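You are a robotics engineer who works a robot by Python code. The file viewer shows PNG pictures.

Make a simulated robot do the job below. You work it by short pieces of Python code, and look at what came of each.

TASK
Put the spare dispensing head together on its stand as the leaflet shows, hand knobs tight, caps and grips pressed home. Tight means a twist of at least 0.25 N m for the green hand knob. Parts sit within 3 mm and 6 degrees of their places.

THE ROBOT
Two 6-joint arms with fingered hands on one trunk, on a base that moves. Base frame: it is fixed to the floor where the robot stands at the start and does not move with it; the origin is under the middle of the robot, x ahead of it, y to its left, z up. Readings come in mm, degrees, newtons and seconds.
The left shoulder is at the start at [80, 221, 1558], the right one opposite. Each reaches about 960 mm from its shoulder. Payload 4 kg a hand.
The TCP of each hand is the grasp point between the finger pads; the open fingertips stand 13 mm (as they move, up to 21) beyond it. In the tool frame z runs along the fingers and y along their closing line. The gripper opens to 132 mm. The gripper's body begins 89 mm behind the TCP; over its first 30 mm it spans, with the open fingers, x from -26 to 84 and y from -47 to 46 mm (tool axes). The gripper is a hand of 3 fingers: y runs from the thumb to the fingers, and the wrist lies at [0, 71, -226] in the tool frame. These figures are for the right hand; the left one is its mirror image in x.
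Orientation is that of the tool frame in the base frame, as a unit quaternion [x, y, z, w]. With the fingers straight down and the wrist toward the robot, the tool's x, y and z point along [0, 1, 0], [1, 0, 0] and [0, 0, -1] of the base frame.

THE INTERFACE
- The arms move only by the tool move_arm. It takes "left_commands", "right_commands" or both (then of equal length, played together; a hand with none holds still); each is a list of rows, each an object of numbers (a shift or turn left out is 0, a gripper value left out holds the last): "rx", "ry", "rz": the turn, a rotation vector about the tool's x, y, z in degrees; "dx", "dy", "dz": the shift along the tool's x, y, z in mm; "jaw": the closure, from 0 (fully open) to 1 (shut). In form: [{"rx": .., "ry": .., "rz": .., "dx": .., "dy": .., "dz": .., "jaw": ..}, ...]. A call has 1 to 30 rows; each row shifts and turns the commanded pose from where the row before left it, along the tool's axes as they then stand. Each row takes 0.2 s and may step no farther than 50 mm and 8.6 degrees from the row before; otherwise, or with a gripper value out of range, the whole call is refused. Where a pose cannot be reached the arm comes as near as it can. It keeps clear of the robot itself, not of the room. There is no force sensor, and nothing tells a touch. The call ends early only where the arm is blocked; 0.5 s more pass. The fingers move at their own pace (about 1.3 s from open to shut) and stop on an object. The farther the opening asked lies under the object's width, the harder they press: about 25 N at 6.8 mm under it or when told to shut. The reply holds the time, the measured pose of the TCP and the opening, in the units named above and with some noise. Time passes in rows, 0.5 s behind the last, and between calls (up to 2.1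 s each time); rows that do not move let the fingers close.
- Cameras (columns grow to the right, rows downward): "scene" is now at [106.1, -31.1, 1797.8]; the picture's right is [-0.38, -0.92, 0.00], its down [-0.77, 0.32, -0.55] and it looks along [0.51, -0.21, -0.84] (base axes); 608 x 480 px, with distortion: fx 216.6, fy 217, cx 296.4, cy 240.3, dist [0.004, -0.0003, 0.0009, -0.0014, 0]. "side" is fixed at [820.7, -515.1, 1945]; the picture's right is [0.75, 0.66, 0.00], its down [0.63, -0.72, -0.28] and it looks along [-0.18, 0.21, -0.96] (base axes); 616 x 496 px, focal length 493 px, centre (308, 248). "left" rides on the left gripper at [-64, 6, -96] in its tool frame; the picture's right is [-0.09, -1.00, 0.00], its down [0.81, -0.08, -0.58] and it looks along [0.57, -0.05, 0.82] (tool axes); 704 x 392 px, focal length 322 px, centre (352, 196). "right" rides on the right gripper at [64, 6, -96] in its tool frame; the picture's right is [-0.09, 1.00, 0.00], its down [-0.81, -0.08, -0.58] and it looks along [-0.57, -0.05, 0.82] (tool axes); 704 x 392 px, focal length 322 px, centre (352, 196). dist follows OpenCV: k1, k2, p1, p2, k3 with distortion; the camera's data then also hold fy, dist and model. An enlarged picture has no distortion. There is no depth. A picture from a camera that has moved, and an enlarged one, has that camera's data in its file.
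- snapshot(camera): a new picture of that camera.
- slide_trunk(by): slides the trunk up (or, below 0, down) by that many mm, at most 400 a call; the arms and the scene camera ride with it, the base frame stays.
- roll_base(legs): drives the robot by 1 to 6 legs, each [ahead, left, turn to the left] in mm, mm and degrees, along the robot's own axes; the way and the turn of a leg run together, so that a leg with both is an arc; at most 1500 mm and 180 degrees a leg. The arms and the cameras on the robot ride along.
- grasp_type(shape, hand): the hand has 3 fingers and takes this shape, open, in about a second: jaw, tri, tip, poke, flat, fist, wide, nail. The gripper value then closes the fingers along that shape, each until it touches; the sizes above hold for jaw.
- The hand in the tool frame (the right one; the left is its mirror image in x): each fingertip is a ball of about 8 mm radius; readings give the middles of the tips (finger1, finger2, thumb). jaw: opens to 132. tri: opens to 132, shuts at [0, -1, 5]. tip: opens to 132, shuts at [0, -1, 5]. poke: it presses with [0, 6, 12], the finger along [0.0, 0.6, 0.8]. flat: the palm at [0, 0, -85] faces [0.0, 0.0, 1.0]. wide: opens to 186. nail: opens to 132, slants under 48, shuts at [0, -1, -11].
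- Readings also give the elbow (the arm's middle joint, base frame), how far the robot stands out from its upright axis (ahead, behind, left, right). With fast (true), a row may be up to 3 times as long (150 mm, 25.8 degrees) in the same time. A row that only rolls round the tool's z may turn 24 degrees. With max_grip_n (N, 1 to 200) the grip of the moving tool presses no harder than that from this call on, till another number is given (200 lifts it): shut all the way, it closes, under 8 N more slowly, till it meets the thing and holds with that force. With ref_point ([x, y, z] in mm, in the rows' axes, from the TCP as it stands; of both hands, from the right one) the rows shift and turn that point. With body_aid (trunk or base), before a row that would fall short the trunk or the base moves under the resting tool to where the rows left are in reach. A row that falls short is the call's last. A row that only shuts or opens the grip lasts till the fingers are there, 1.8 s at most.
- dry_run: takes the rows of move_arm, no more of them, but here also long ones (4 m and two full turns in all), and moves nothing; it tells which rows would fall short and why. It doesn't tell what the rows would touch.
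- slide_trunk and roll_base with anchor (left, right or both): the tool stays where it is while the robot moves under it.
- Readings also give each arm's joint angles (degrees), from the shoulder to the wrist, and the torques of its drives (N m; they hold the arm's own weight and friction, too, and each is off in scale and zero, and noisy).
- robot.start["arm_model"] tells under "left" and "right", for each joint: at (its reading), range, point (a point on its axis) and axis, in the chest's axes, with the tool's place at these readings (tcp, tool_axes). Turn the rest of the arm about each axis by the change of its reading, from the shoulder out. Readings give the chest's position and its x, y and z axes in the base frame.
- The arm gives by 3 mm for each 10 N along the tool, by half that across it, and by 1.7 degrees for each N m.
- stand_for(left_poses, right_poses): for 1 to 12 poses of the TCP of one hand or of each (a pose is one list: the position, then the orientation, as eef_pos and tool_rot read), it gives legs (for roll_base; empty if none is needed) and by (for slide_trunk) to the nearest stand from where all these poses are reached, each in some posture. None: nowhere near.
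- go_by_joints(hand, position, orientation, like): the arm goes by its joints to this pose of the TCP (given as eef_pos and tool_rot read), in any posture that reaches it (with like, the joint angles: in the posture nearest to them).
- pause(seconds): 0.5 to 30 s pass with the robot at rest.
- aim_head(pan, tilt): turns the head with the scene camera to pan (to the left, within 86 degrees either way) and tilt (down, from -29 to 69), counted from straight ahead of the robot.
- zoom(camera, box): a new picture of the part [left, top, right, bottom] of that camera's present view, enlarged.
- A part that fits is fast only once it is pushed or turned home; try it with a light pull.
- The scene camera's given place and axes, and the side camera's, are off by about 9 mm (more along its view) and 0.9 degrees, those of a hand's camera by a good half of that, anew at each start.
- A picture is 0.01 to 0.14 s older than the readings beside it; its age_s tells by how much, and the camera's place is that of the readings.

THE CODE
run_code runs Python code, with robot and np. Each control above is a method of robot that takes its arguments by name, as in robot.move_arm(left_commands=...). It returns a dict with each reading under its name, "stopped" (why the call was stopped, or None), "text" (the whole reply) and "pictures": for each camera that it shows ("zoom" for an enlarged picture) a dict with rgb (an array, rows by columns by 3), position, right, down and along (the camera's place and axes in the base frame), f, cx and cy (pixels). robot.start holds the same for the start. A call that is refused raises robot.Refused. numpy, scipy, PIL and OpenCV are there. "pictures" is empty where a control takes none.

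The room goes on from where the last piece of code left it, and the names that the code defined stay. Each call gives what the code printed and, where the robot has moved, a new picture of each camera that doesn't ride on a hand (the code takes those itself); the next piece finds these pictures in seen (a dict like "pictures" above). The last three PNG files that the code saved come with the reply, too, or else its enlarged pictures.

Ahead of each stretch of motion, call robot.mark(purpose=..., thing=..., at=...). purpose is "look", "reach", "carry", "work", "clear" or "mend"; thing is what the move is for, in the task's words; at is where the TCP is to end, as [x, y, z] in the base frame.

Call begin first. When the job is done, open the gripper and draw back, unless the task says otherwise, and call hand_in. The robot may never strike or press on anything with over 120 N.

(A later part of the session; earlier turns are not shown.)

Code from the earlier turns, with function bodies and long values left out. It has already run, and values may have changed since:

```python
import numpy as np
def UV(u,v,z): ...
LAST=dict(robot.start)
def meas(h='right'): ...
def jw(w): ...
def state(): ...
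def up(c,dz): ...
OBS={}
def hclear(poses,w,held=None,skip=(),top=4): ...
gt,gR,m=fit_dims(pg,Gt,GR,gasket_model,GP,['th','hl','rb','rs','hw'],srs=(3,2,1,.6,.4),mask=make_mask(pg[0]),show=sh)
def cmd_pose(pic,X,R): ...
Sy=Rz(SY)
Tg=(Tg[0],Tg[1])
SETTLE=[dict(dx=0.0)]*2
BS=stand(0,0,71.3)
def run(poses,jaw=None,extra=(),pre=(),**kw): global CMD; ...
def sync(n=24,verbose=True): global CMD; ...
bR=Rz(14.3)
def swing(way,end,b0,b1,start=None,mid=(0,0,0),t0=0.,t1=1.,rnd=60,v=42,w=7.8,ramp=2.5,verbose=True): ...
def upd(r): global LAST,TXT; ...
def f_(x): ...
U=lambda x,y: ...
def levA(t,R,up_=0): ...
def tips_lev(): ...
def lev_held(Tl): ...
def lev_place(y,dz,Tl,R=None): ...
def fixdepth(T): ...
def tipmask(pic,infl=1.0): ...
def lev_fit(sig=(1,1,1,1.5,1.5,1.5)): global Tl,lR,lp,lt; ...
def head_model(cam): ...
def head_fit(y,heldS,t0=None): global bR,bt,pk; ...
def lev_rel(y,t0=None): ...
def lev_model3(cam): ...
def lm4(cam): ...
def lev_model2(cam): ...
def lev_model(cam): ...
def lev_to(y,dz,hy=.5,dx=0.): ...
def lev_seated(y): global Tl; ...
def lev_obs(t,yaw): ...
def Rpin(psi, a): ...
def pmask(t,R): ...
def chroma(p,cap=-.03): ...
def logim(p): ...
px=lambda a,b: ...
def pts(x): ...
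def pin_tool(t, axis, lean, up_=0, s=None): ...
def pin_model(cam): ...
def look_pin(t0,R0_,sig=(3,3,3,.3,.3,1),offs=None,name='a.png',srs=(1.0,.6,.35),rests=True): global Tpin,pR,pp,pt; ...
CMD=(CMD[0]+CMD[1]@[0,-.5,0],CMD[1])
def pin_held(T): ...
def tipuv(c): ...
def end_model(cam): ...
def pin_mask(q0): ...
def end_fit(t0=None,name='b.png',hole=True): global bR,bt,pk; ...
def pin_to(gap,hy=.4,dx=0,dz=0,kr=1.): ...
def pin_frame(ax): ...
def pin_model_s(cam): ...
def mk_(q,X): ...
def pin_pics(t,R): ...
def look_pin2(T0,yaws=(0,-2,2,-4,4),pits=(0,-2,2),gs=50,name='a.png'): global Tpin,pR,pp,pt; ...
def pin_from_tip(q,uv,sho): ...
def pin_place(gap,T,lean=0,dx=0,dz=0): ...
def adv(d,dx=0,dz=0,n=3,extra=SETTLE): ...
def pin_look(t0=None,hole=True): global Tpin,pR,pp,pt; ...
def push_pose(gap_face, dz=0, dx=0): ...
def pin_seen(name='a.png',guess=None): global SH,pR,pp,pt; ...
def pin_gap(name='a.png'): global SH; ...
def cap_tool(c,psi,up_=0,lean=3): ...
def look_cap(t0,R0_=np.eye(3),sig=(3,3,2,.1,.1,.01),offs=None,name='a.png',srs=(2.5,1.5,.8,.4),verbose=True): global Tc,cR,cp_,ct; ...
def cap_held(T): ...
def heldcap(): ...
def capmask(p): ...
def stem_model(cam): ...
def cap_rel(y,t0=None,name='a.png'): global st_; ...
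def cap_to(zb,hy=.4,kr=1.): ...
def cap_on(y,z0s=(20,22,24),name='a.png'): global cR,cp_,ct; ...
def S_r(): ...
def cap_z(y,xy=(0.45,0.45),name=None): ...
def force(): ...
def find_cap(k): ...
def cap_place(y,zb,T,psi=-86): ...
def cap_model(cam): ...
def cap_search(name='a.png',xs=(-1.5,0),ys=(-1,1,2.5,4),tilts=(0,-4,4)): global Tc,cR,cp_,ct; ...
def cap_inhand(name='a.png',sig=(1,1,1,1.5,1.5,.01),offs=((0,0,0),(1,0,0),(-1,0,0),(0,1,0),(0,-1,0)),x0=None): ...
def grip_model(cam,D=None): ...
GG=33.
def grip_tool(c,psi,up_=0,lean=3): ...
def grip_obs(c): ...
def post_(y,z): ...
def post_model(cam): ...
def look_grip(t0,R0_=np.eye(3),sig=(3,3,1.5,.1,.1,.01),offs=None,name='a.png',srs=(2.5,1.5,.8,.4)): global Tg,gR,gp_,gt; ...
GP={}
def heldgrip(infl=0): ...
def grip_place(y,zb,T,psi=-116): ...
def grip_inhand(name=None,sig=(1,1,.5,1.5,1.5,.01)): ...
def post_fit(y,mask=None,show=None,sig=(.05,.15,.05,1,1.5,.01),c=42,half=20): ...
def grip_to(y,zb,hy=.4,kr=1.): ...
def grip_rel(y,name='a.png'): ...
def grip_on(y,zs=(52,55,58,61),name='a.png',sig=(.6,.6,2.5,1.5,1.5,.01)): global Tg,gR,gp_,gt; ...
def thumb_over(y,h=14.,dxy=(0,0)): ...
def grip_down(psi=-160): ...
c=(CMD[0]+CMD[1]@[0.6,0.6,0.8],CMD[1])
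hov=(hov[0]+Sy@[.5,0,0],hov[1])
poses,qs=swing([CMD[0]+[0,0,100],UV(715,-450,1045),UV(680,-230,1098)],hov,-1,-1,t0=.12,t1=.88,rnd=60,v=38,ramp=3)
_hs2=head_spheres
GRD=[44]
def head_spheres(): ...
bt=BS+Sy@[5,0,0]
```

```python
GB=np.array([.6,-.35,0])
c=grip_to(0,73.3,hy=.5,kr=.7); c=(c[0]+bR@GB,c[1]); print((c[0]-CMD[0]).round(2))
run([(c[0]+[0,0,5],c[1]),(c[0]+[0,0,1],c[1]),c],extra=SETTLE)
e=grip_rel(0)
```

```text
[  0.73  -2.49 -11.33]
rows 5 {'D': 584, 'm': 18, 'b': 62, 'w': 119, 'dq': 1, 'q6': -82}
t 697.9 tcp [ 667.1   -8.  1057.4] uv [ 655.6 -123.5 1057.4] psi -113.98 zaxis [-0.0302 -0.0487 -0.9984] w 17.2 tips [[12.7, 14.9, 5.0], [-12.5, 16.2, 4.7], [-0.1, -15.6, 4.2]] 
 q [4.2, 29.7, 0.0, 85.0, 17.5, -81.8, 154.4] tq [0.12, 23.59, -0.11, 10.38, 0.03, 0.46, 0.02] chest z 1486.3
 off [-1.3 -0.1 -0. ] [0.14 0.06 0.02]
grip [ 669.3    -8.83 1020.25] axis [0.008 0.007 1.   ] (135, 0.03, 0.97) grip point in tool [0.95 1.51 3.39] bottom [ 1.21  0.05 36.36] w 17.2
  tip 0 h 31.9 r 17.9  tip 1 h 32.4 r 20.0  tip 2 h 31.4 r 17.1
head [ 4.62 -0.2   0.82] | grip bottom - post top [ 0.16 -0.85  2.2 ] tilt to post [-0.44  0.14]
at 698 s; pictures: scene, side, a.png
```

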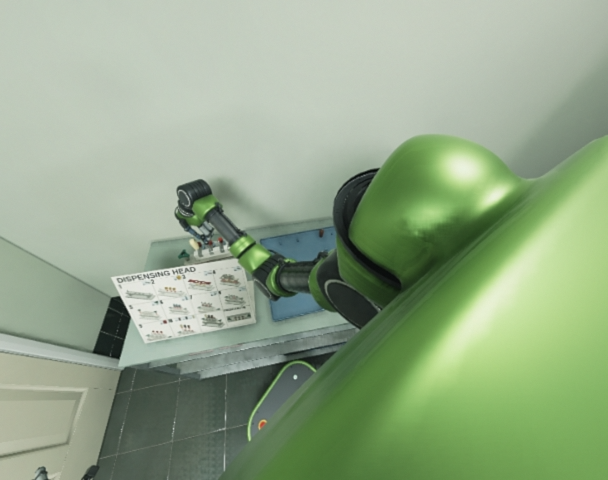

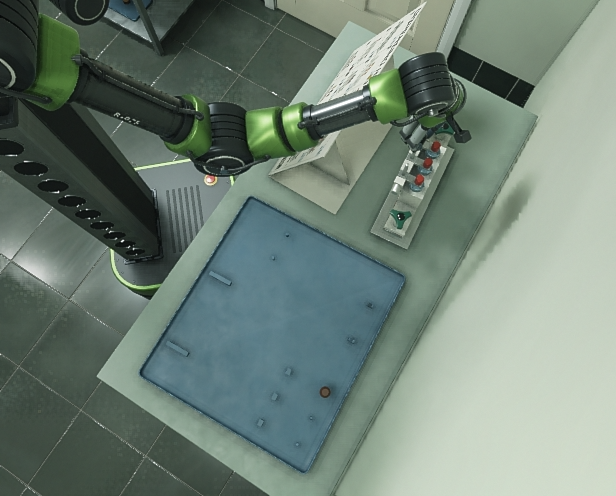

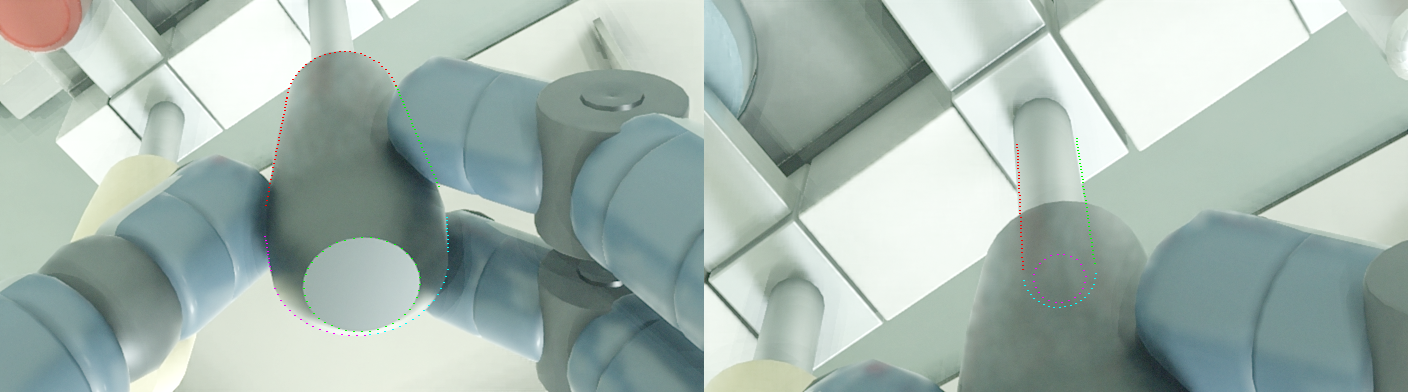

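```python
tqA=np.array(LAST['right_joint torques'])
print(hclear([up(CMD,-14)],17,skip=('lM',),top=2),hclear([up(CMD,-14)],27,skip=('lM',),top=2))
c1=(CMD[0]+bR@[.2,.55,-.7],CMD[1])
run([c1,up(c1,-3),up(c1,-6.5)],extra=SETTLE); print('F',(Sy.T@force()).round(1))
e=grip_rel(0)
```

```text
[('gL', 3.3), ('lR', 22.5)] [('gL', 1.4), ('lR', 19.6)]
rows 5 {'D': 587, 'm': 18, 'b': 60, 'w': 119, 'dq': 0, 'q6': -81}
t 699.1 tcp [ 667.2   -8.  1050.5] uv [ 655.7 -123.5 1050.5] psi -113.98 zaxis [-0.0302 -0.0487 -0.9984] w 15.9 tips [[11.7, 14.0, 4.9], [-12.2, 15.2, 5.0], [-0.1, -14.1, 3.3]] 
 q [4.2, 29.6, 0.0, 84.2, 17.5, -80.9, 154.2] tq [0.36, 23.79, -0.12, 10.0, 0.07, 0.48, 0.0] chest z 1486.3
 off [-1.2 -0.7  0.3] [0.14 0.06 0.02]
F [ 0.  -0.3  0.5]
grip [ 670.29   -7.7  1014.25] axis [0.014 0.001 1.   ] (135, 0.03, 0.99) grip point in tool [1.02 1.64 3.15] bottom [ 1.03  0.06 36.12] w 15.9
  tip 0 h 31.8 r 16.4  tip 1 h 31.8 r 19.0  tip 2 h 32.1 r 15.8
head [ 5.43 -0.17  0.17] | grip bottom - post top [ 0.54  0.05 -3.16] tilt to post [-0.21 -0.22]
at 699 s; pictures: scene, side, a.png
```

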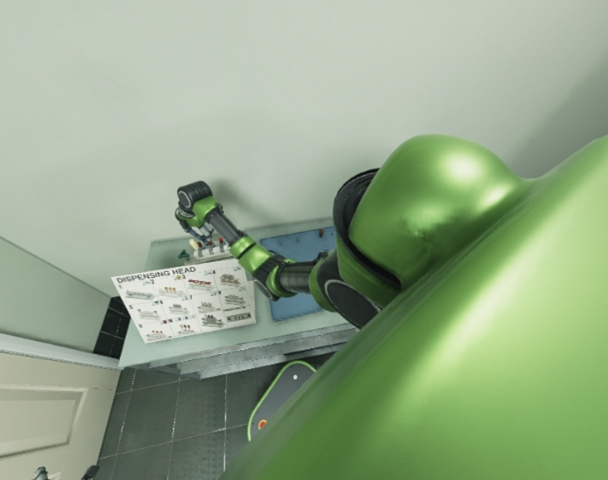

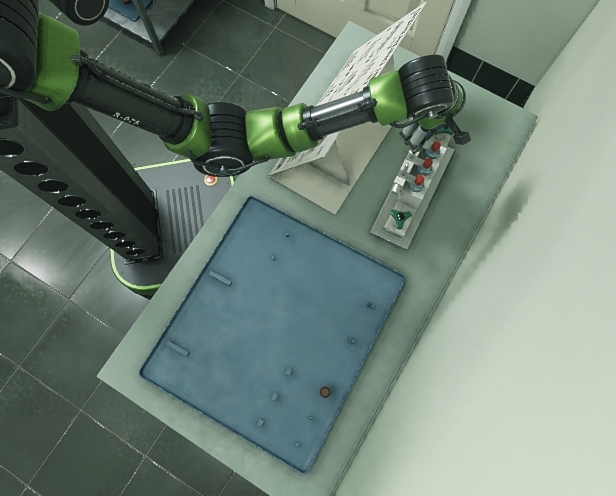

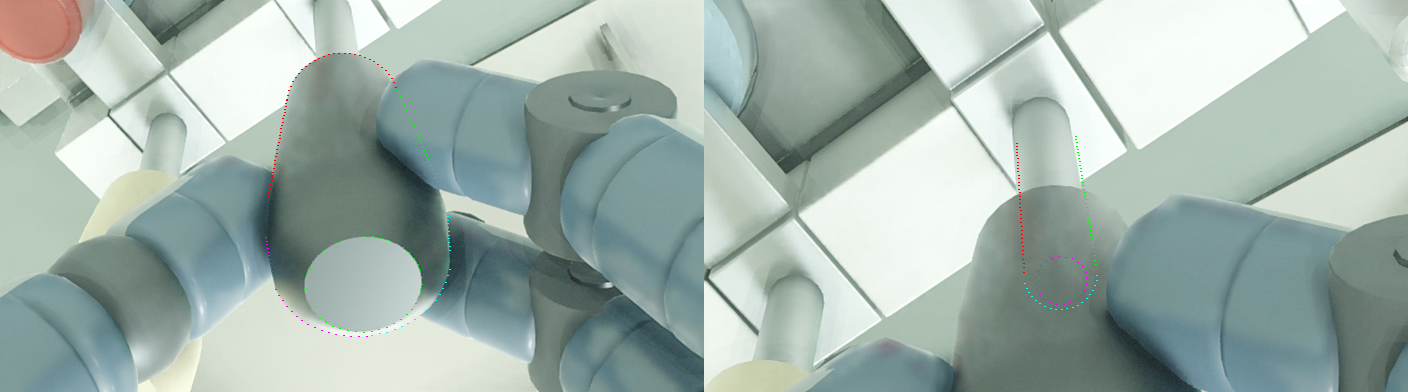

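```python
c1=(CMD[0]+bR@[-.1,0,-3.5],CMD[1])
run([c1,up(c1,-3.5)],extra=SETTLE); print('F',(Sy.T@force()).round(1))
e=grip_rel(0,name='b.png')
assert e[2]<-8
robot.mark(purpose='work',thing='press the black grip home',at=[float(v) for v in CMD[0]+[-3,-15,22]])
upd(robot.move_arm(right_commands=[dict(jaw=jw(27))])); state(); print('F',(Sy.T@force()).round(1))
e=grip_on(0,zs=(55.5,58,61))
```

```text
rows 4 {'D': 590, 'm': 18, 'b': 58, 'w': 119, 'dq': 0, 'q6': -80}
t 700.0 tcp [ 667.2   -7.8 1042.9] uv [ 655.8 -123.3 1042.9] psi -113.86 zaxis [-0.0279 -0.047  -0.9985] w 14.6 tips [[11.7, 14.0, 4.9], [-12.2, 15.2, 5.0], [-0.1, -14.6, 4.4]] 
 q [4.2, 29.1, 0.0, 83.8, 17.6, -80.0, 153.9] tq [0.51, 23.24, -0.06, 10.44, 0.04, 0.44, -0.03] chest z 1486.3
 off [-1.1 -0.5 -0.3] [ 0.24 -0.07  0.13]
F [0.2 0.1 0. ]
grip [ 669.83   -9.03 1006.8 ] axis [0.008 0.017 1.   ] (136, 0.03, 1.0) grip point in tool [1.05 1.77 3.38] bottom [ 1.36  0.63 36.36] w 14.6
  tip 0 h 31.8 r 16.2  tip 1 h 32.0 r 18.9  tip 2 h 31.4 r 16.4
head [ 5.38 -0.12  0.26] | grip bottom - post top [ -0.1   -1.25 -10.66] tilt to post [-0.25  0.62]
t 701.2 tcp [ 667.1   -7.9 1042.8] uv [ 655.6 -123.4 1042.8] psi -113.75 zaxis [-0.0281 -0.049  -0.9984] w 27.8 tips [[12.1, 20.9, 4.5], [-12.1, 21.7, 5.1], [-0.5, -21.8, 3.7]] 
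 q [4.2, 29.1, 0.0, 83.8, 17.6, -80.0, 153.8] tq [0.2, 24.28, -0.09, 10.0, 0.04, 0.42, -0.01] chest z 1486.3
F [0.1 0.  0.2]
head [ 5.4  -0.05  0.27] grip bottom [ 0.87  0.06 56.61] tilt [ 0.26 -0.09] (170, 0.05, 0.98)
 tips over the grip top [[0.9, -22.9, -14.7], [-20.8, -12.1, -14.9], [10.1, 20.6, -15.9]]
at 701 s; pictures: scene, side, b.png, a.png
```

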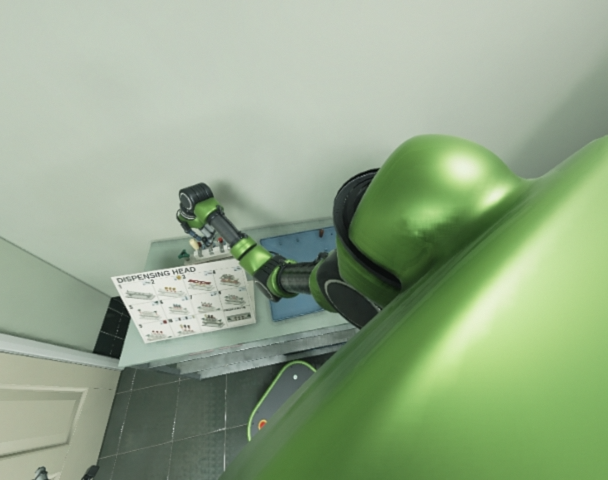

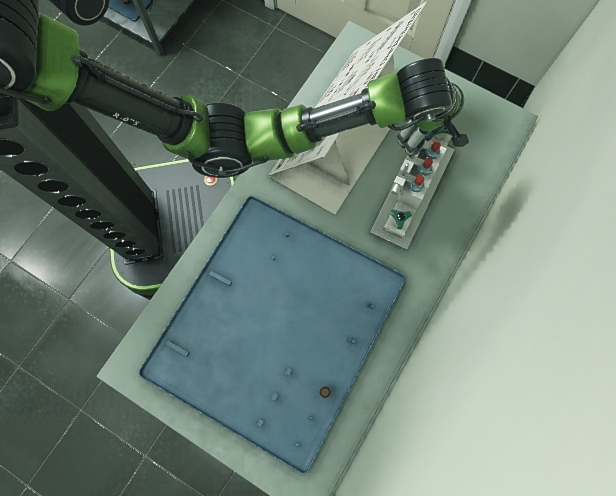

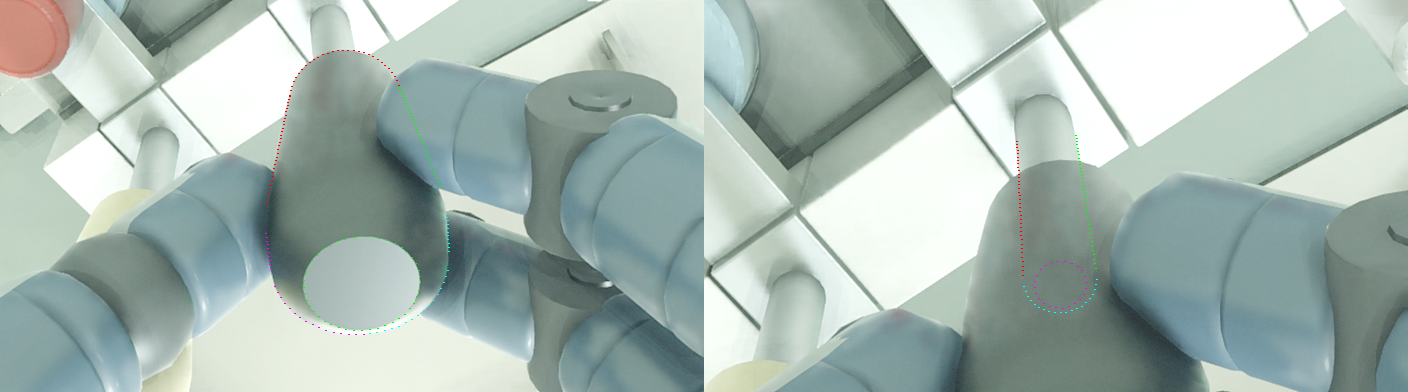

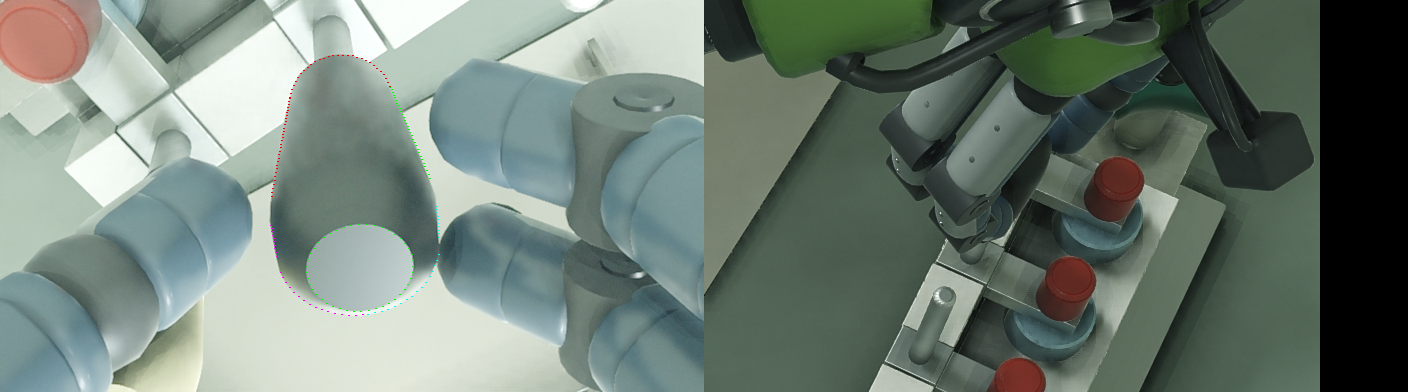

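```python
def over(y,side=(0,0)):
    global tqA
    g=thumb_over(y,h=14.3,dxy=(-.5,0)); print((Sy.T@(g[0]-CMD[0])).round(1))
    s0=CMD[0]+Sy@[side[0],side[1],0]; H=g[0][2]-CMD[0][2]
    poses=[(s0+[0,0,4.5],CMD[1]),(s0+[0,0,H*.5],CMD[1]),(s0+[0,0,H-5],CMD[1]),(np.r_[(s0*.6+g[0]*.4)[:2],g[0][2]],CMD[1]),(g[0],CMD[1])]
    run(poses,jaw=[jw(27)]*4+[jw(8)],extra=SETTLE)
    tqA=np.array(LAST['right_joint torques'])
    return grip_on(y,zs=(55,57.5))
e=over(0)
```

```text
[ -5.8 -11.7  29. ]
rows 7 {'D': 588, 'm': 17, 'b': 59, 'w': 119, 'dq': 2, 'q6': -85}
t 703.2 tcp [ 665.4  -19.1 1072.4] uv [ 652.  -134.1 1072.4] psi -113.75 zaxis [-0.0281 -0.049  -0.9984] w 10.1 tips [[12.0, 11.6, 5.8], [-12.4, 13.1, 4.7], [-0.2, -12.1, 3.4]] 
 q [5.0, 29.1, 0.0, 88.9, 17.8, -85.1, 154.8] tq [0.12, 23.75, -0.14, 9.93, 0.05, 0.42, 0.0] chest z 1486.3
 off [-0.1  1.   0.2] [ 0.13 -0.05  0.25]
head [5.11 0.19 0.8 ] grip bottom [ 0.78  0.16 56.08] tilt [ 0.2 -0.2] (134, 0.046, 0.95)
 tips over the grip top [[1.1, -26.4, 13.2], [-21.0, -16.0, 14.8], [1.7, 0.4, 14.7]]
at 703 s; pictures: scene, side, a.png
```

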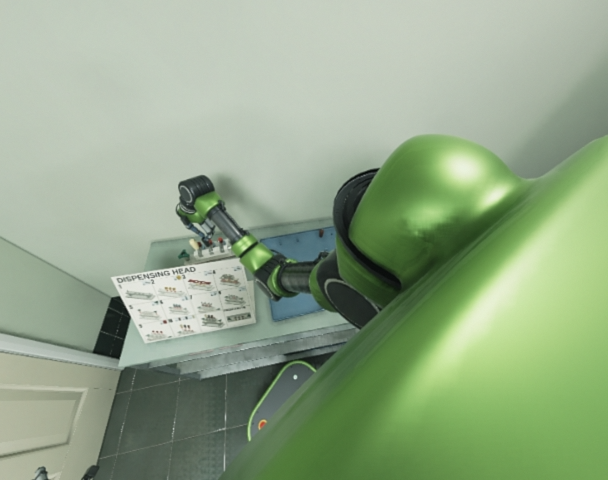

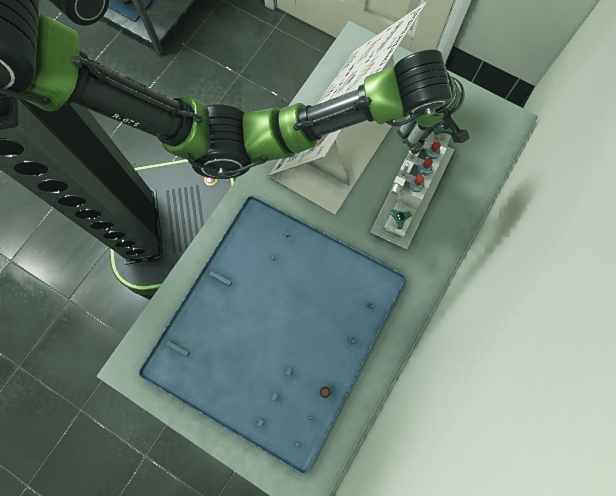

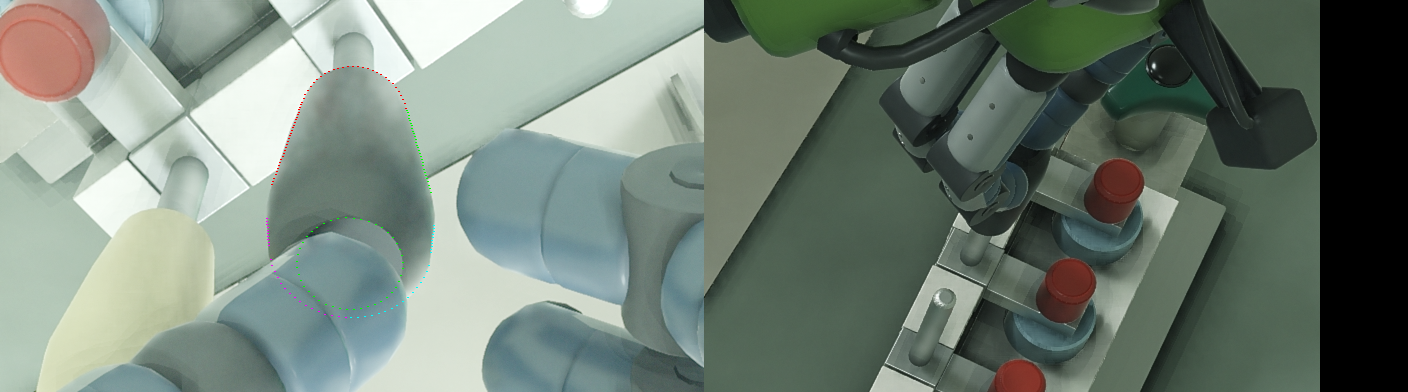

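```python
P0=CMD
run([(P0[0]+Sy@d,P0[1]) for d in([-.3,-.2,-2.5],[-.2,.2,-6.5],[0,.7,-10.8],[0,1.0,-14.2],[0,1.2,-16.6])],extra=SETTLE); print('F',(Sy.T@force()).round(1))
e=grip_on(0,zs=(55,57.5))
```

```text
rows 7 {'D': 575, 'm': 18, 'b': 63, 'w': 124, 'dq': 1, 'q6': -84}
t 705.3 tcp [ 667.4  -18.4 1067.6] uv [ 654.1 -133.8 1067.6] psi -113.99 zaxis [-0.0188 -0.038  -0.9991] w 7.8 tips [[12.0, 11.8, 4.8], [-11.8, 12.4, 5.0], [0.0, -10.0, 3.1]] 
 q [5.1, 29.0, 0.0, 87.7, 18.1, -83.3, 154.2] tq [0.35, 6.9, -0.06, -1.45, -0.41, -0.54, -0.03] chest z 1486.4
 off [ 2.2  0.5 12. ] [ 0.75 -0.59  0.03]
F [-0.4 -3.8 30.2]
head [4.33 0.83 0.12] grip bottom [ 0.95  0.32 56.26] tilt [ 0.36 -0.07] (119, 0.047, 0.96)
 tips over the grip top [[1.8, -24.9, 8.9], [-19.4, -14.1, 9.0], [1.7, 0.0, 10.0]]
at 705 s; pictures: scene, side, a.png
```

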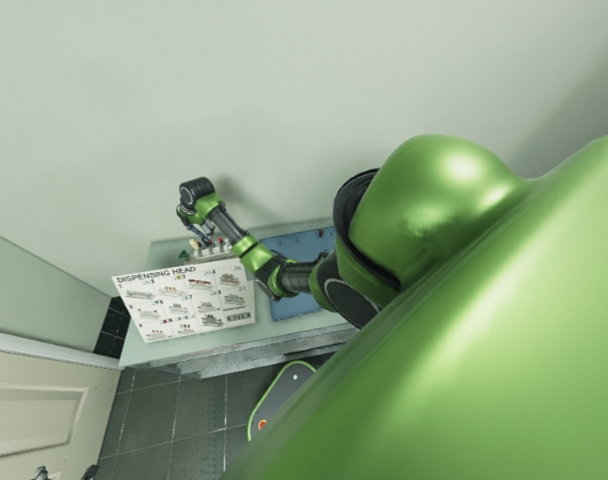

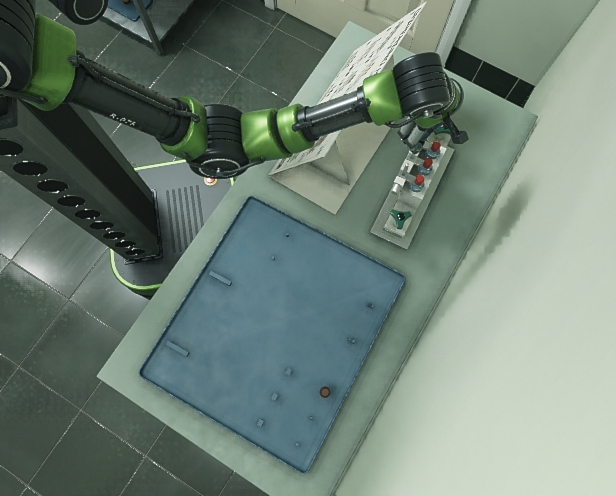

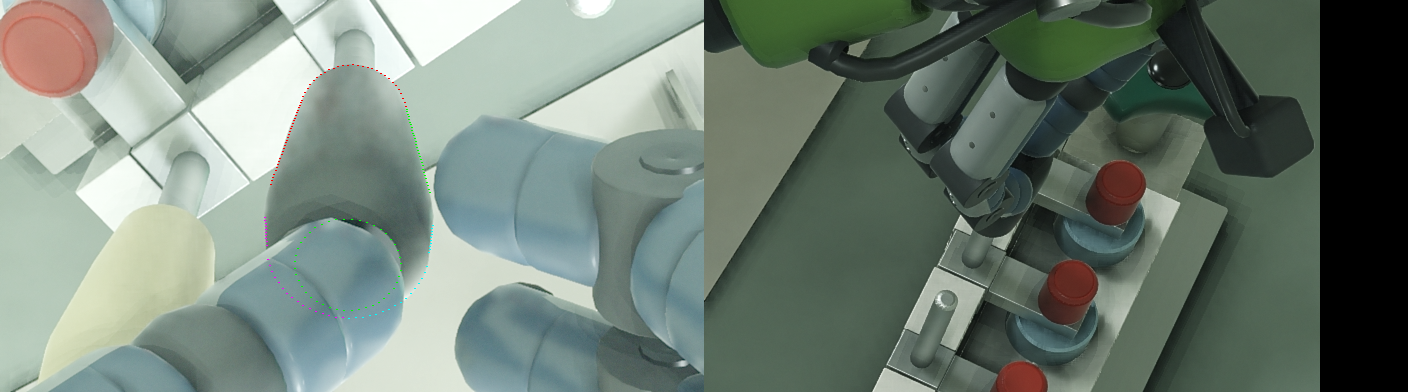

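```python
sync(40); GRD.append(0); OBS['gM']=grip_obs(post_(0,57)+Sy@[1.5,0,0])
hov=grip_tool(GP['brown']+[-.5,1,0.5],-160,30)
poses,qs=swing([CMD[0]+[0,0,62],UV(690,-280,1085),UV(725,-480,1000),hov[0]+[0,0,45]],hov,-1,-1,t0=.18,t1=.85,rnd=45,v=36,ramp=3.5)
n=len(poses); W=np.interp(np.arange(n),[0,5,12,n],[8,8,33,33])
print(hclear(poses[2:],W[2:],top=6)); print(np.array([p[0] for p in poses]).round()[[0,1,2,3,4,5,-4,-3,-2,-1]])
assert min(v for k,v in hclear(poses[2:],W[2:]))>5
robot.mark(purpose='reach',thing='brown grip',at=[float(v) for v in grip_tool(GP['brown'],-160)[0]])
run(poses,jaw=[jw(w) for w in W],extra=SETTLE); sync(40)
sh=look_grip(GP['brown']+[0,1,.5])
```

```text
sync n 40 rms 0.97 drift [-0.34  0.26 -0.02] [0.06 0.09 0.05] meas-cmd [ 2.51  0.26 12.01  0.69 -0.68 -0.02]
rows 22 margin 18 board,wall [66. 57.] max dq [3. 3. 7. 1. 2. 1.] J6 near 0 [-62. -62.] qmax 109.0
[('brown', 11.0), ('gM', 33.0), ('gL', 46.4), ('tray', 52.3), ('lM', 69.6), ('lR', 69.7)]
[[ 665.  -19. 1060.]
 [ 665.  -19. 1075.]
 [ 666.  -20. 1099.]
 [ 677.  -46. 1111.]
 [ 691.  -76. 1104.]
 [ 705. -106. 1097.]
 [ 846. -491.  936.]
 [ 848. -497.  913.]
 [ 848. -497.  898.]
 [ 848. -497.  894.]]
rows 24 {'D': 633, 'm': 18, 'b': 66, 'w': 57, 'dq': 7, 'q6': -82}
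t 710.9 tcp [ 848.4 -495.2  893.2] uv [ 749.7 -634.7  893.2] psi -159.98 zaxis [-0.0455 -0.0268 -0.9986] w 32.7 tips [[12.5, 25.0, 5.1], [-12.1, 24.2, 5.1], [-0.5, -25.6, 4.0]] 
 q [58.0, 20.6, 0.0, 71.4, 23.5, -62.8, 138.4] tq [-0.29, 20.33, -0.12, 10.69, 0.05, 0.43, 0.03] chest z 1485.4
 off [ 0.1  1.8 -0.4] [-0.04  0.01  0.02]
sync n 40 rms 0.96 drift [ 0.24  0.02 -0.13] [-0.1   0.03  0.  ] meas-cmd [-0.12  1.73 -0.27  0.06 -0.02  0.02]
grip [ 847.78 -497.87  826.62] axis [0.002 0.    1.   ] (178, 0.064, 0.76) grip point in tool [ 0.93  0.7  33.04] bottom [ 0.82 -0.99 66.  ] w 32.7
  tip 0 h 62.2 r 25.6  tip 1 h 62.1 r 25.7  tip 2 h 60.7 r 27.8
at 711 s; pictures: scene, side, a.png
```

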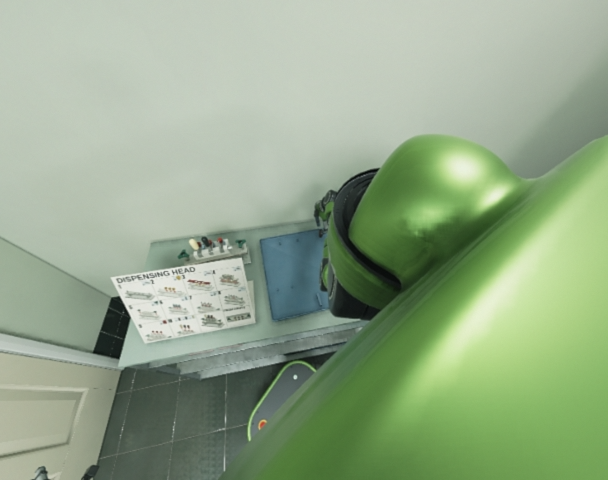

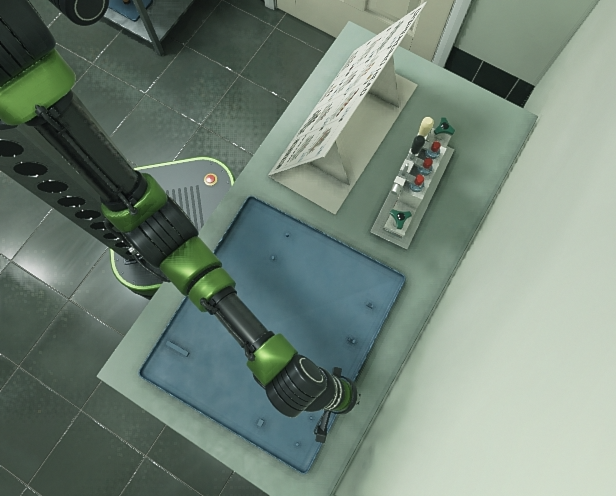

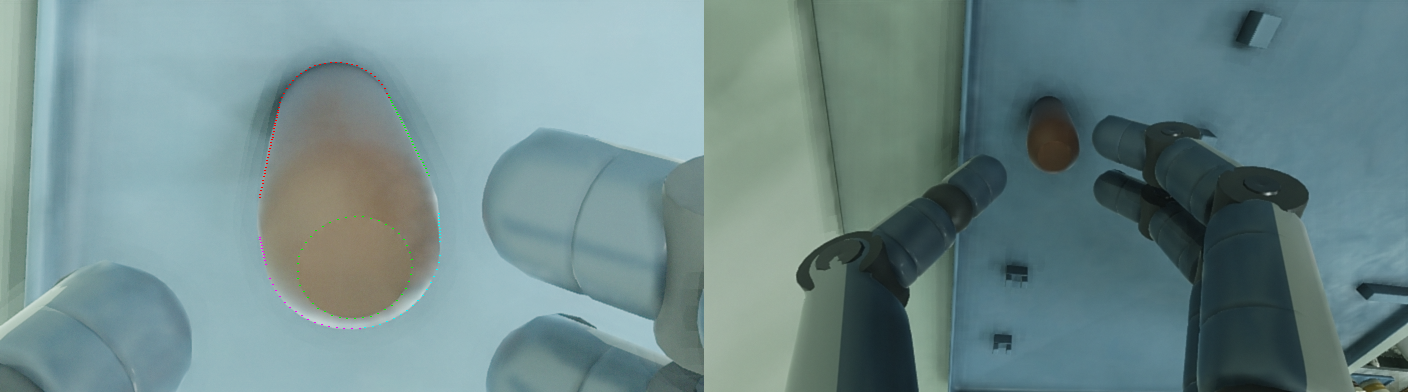

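```python
sh=grip_down()
```

```text
[  0.16  -0.11 -28.6 ]
rows 6 {'D': 647, 'm': 34, 'b': 263, 'w': 56, 'dq': 2, 'q6': -61}
t 712.2 tcp [ 848.4 -493.2  866.4] uv [ 750.1 -632.8  866.4] psi -160.14 zaxis [-0.0483 -0.0275 -0.9985] w 32.7 tips [[12.5, 25.0, 5.1], [-12.1, 24.2, 5.1], [-0.5, -25.6, 4.0]] 
 q [57.8, 21.5, 0.0, 65.5, 24.6, -58.1, 136.2] tq [-0.17, 21.63, -0.17, 9.79, 0.08, 0.45, 0.02] chest z 1485.4
 off [-0.3  3.8  1.5] [-0.14  0.09 -0.29]
grip [ 847.67 -497.75  825.31] axis [0.002 0.    1.   ] (172, 0.057, 0.87) grip point in tool [2.15 4.37 5.18] bottom [ 2.01  2.69 38.14] w 32.7
  tip 0 h 34.2 r 23.1  tip 1 h 34.0 r 24.4  tip 2 h 32.6 r 30.1
at 712 s; pictures: scene, side, a.png
```

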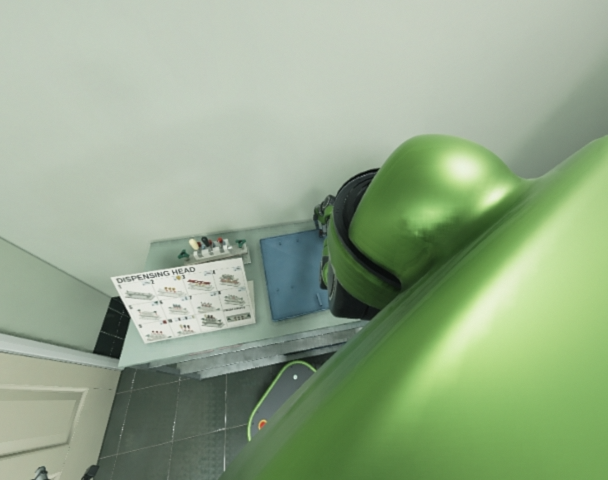

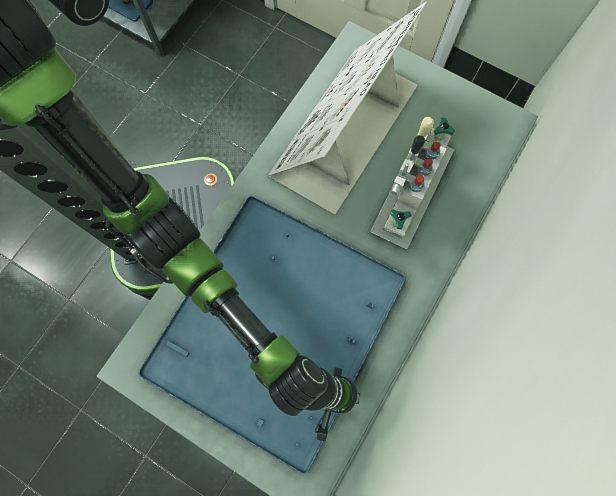

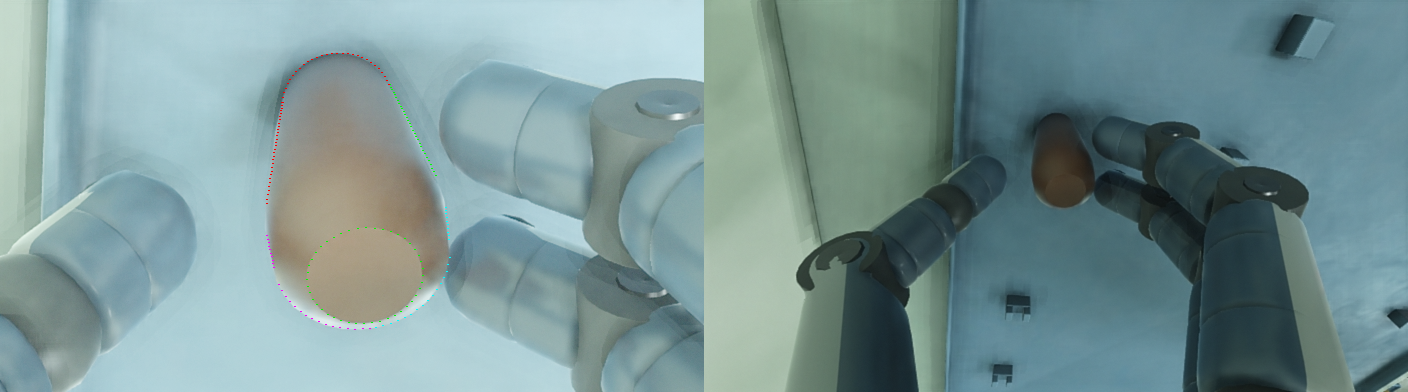

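```python
c=(CMD[0]+CMD[1]@[0.9,2.1,0.5],CMD[1])
run([c],jaw=[jw(32)],extra=[{}])
sh=look_grip(gt,name='b.png')
gp=Tg[0]+Tg[1][:,2]*GG
if abs(gp[0]-.4)<1.6 and abs(gp[1]-1.8)<1.6:
    upd(robot.move_arm(right_commands=[dict(jaw=jw(12))],max_grip_n=6)); state()
    sh=look_grip(gt,sig=(1.5,1.5,.7,2,2,.01),offs=[(0,0,0),(1,0,0),(-1,0,0),(0,1,0),(0,-1,0)],srs=(1.5,.8,.4))
```

```text
rows 2 {'D': 646, 'm': 36, 'b': 263, 'w': 58, 'dq': 0, 'q6': -58}
t 713.1 tcp [ 847.6 -497.9  865.4] uv [ 748.5 -637.3  865.4] psi -159.98 zaxis [-0.0428 -0.0261 -0.9987] w 31.7 tips [[12.7, 24.1, 5.2], [-12.1, 24.2, 5.1], [-0.7, -25.1, 4.2]] 
 q [58.1, 21.3, 0.0, 65.8, 24.7, -58.2, 136.0] tq [0.69, 20.38, -0.08, 10.53, 0.13, 0.32, -0.04] chest z 1485.4
 off [0.3 1.  0.9] [-0.05 -0.22 -0.13]
grip [ 847.36 -498.55  825.41] axis [0.003 0.    1.   ] (173, 0.066, 0.92) grip point in tool [0.73 2.15 4.91] bottom [ 0.61  0.5  37.86] w 31.7
  tip 0 h 33.8 r 25.0  tip 1 h 33.9 r 25.5  tip 2 h 32.3 r 27.3
t 714.3 tcp [ 847.4 -498.   865.3] uv [ 748.3 -637.3  865.3] psi -160.14 zaxis [-0.0465 -0.0285 -0.9985] w 17.3 tips [[11.5, 16.0, 5.1], [-11.8, 15.7, 5.0], [0.4, -15.4, 3.2]] 
 q [58.1, 21.3, 0.0, 65.8, 24.7, -58.2, 136.0] tq [0.25, 21.53, -0.1, 10.35, 0.1, 0.41, 0.0] chest z 1485.4
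grip [ 848.36 -498.74  826.41] axis [-0.016  0.003  1.   ] (138, 0.039, 0.91) grip point in tool [0.98 1.74 3.8 ] bottom [ 1.27 -0.41 36.73] w 17.3
  tip 0 h 32.5 r 17.8  tip 1 h 32.8 r 19.0  tip 2 h 32.5 r 17.1
at 714 s; pictures: scene, side, b.png, a.png
```

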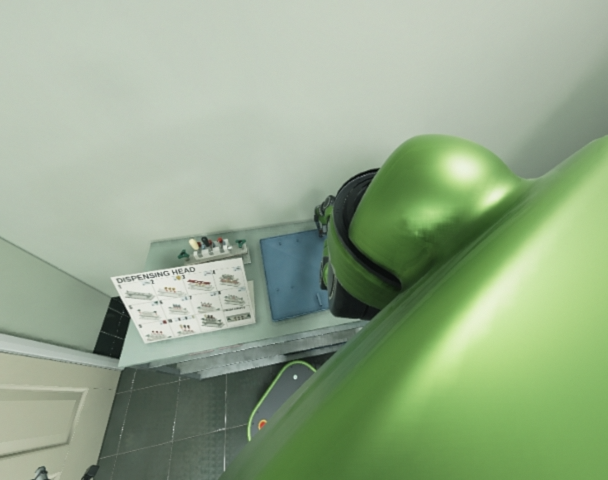

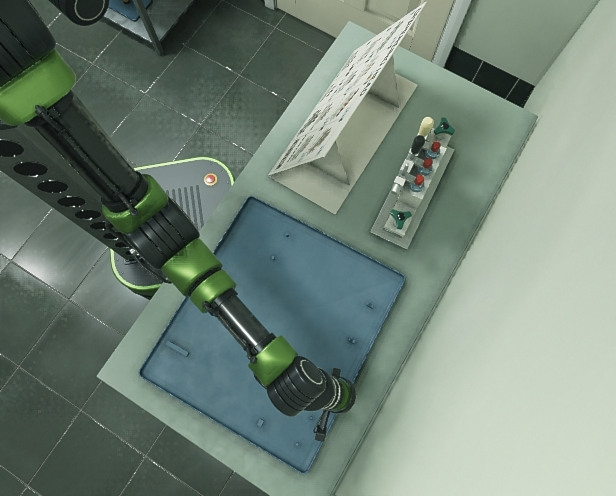

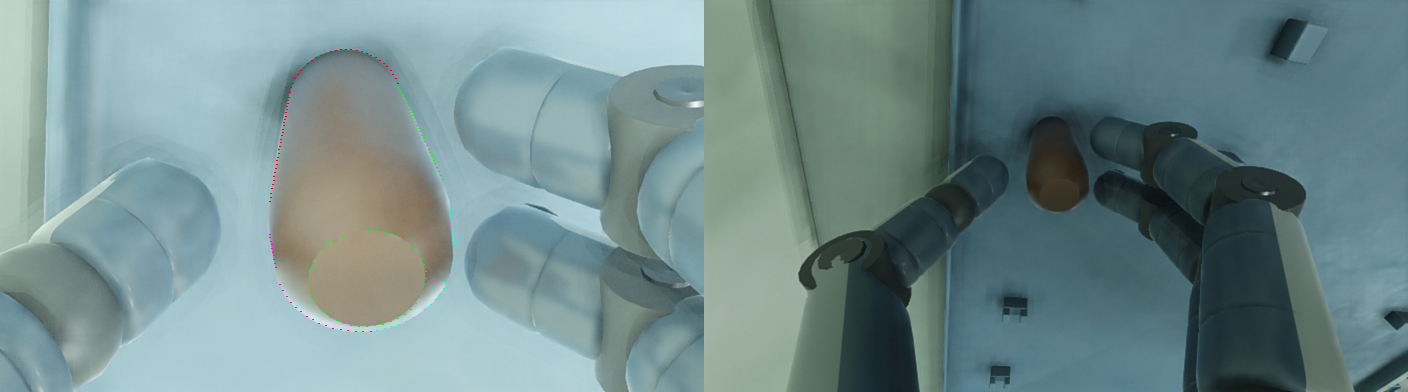

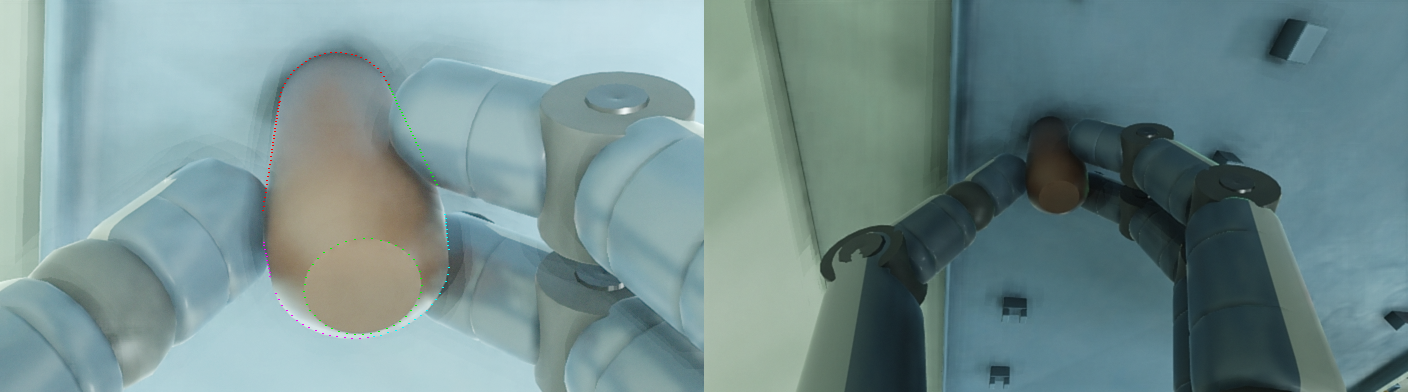

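```python
OBS.pop('brown'); sync(40)
hov=grip_place(-44,86,Tg,-115); hov=(hov[0]+Sy@[.3,-1.3,0],hov[1])
poses,qs=swing([CMD[0]+[0,0,90],UV(712,-430,1035),UV(675,-250,1092)],hov,-1,-1,t0=.12,t1=.88,rnd=60,v=38,ramp=3)
hc=hclear(poses[1:],17,held=heldgrip(),top=5); print(hc); assert hc[0][1]>7
robot.mark(purpose='carry',thing='brown grip onto the right lever post',at=[float(v) for v in grip_place(-44,58,Tg,-115)[0]])
run(poses,extra=SETTLE); sync(40)
bt=BS+Sy@[5,0,0]
e=grip_rel(-44)
```

```text
sync n 40 rms 0.99 drift [ 0.04  0.17 -0.17] [ 0.1  -0.11 -0.08] meas-cmd [ 0.06  0.71  1.   -0.3   0.1  -0.2 ]
rows 19 margin 19 board,wall [71. 59.] max dq [4. 4. 9. 1. 3. 2.] J6 near 0 [-57.9 -57.9] qmax 109.0
[('lR', 10.6), ('gM', 14.0), ('tray', 17.9), ('lM', 35.3), ('cR', 47.2)]
rows 21 {'D': 639, 'm': 19, 'b': 71, 'w': 59, 'dq': 9, 'q6': -86}
t 719.3 tcp [ 677.8  -50.3 1070.2] uv [ 658.8 -167.  1070.2] psi -115.03 zaxis [-0.0245 -0.0633 -0.9977] w 16.6 tips [[11.5, 16.0, 5.1], [-11.8, 15.7, 5.0], [0.7, -16.3, 4.2]] 
 q [7.8, 27.1, 0.0, 91.7, 18.0, -86.9, 153.4] tq [0.81, 22.53, -0.11, 9.89, 0.11, 0.51, -0.05] chest z 1485.5
 off [-0.2 -0.9  0.1] [-0.17 -0.05 -0.05]
sync n 40 rms 1.0 drift [-0.13 -0.35  0.83] [ 0.05  0.08 -0.  ] meas-cmd [-0.12 -0.58 -0.76 -0.21 -0.13 -0.05]
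grip [ 680.09  -52.03 1031.93] axis [0.001 0.009 1.   ] (134, 0.028, 0.96) grip point in tool [1.1  1.45 3.93] bottom [ 1.33 -0.41 36.88] w 16.6
  tip 0 h 32.6 r 17.9  tip 1 h 32.8 r 19.3  tip 2 h 31.7 r 17.7
head [ 5.12 -0.57  0.01] | grip bottom - post top [ 0.05 -0.94 14.65] tilt to post [-0.18  0.35]
at 719 s; pictures: scene, side, a.png
```

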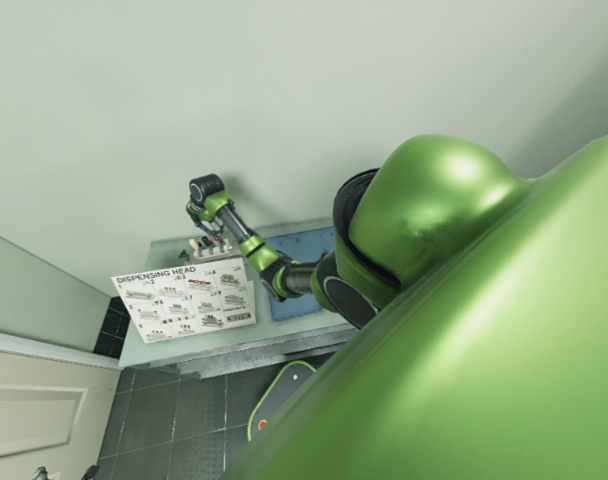

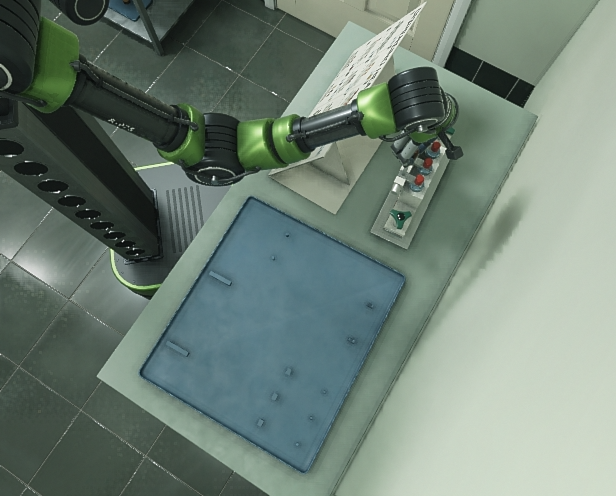

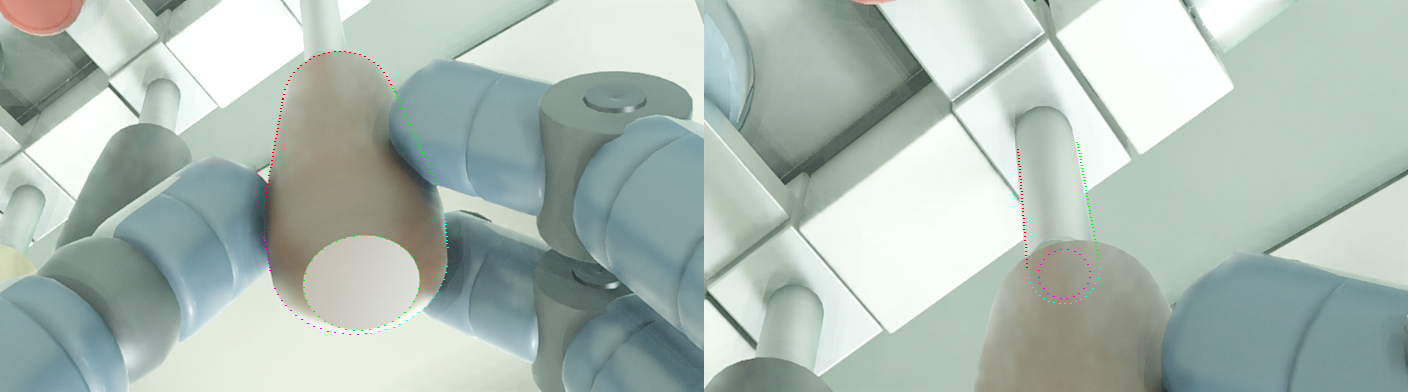

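```python
GB=np.array([.4,0.,0])
c=grip_to(-44,73.0,hy=.5,kr=.5); c=(c[0]+bR@GB,c[1]); print((c[0]-CMD[0]).round(2))
run([(c[0]+[0,0,5],c[1]),(c[0]+[0,0,1],c[1]),c],extra=SETTLE)
e=grip_rel(-44)
```

```text
[  0.12   0.62 -12.12]
rows 5 {'D': 563, 'm': 19, 'b': 68, 'w': 117, 'dq': 1, 'q6': -85}
t 720.3 tcp [ 676.1  -50.3 1058.7] uv [ 657.2 -166.7 1058.7] psi -115.13 zaxis [-0.0317 -0.0563 -0.9979] w 16.6 tips [[11.5, 16.0, 5.1], [-11.8, 15.7, 5.0], [0.7, -16.3, 4.2]] 
 q [7.9, 26.5, 0.0, 90.5, 18.5, -85.3, 153.0] tq [0.05, 22.39, -0.13, 9.94, 0.04, 0.48, 0.0] chest z 1485.5
 off [-1.9 -1.2 -0.1] [ 0.04  0.15 -0.18]
grip [ 678.94  -50.91 1020.14] axis [0.01  0.002 1.   ] (137, 0.03, 0.97) grip point in tool [1.08 1.43 3.97] bottom [ 1.3  -0.46 36.91] w 16.6
  tip 0 h 32.6 r 17.9  tip 1 h 32.9 r 19.2  tip 2 h 31.8 r 17.7
head [ 4.91 -0.56  0.31] | grip bottom - post top [-0.71  0.55  2.57] tilt to post [ 0.12 -0.07]
at 720 s; pictures: scene, side, a.png
```

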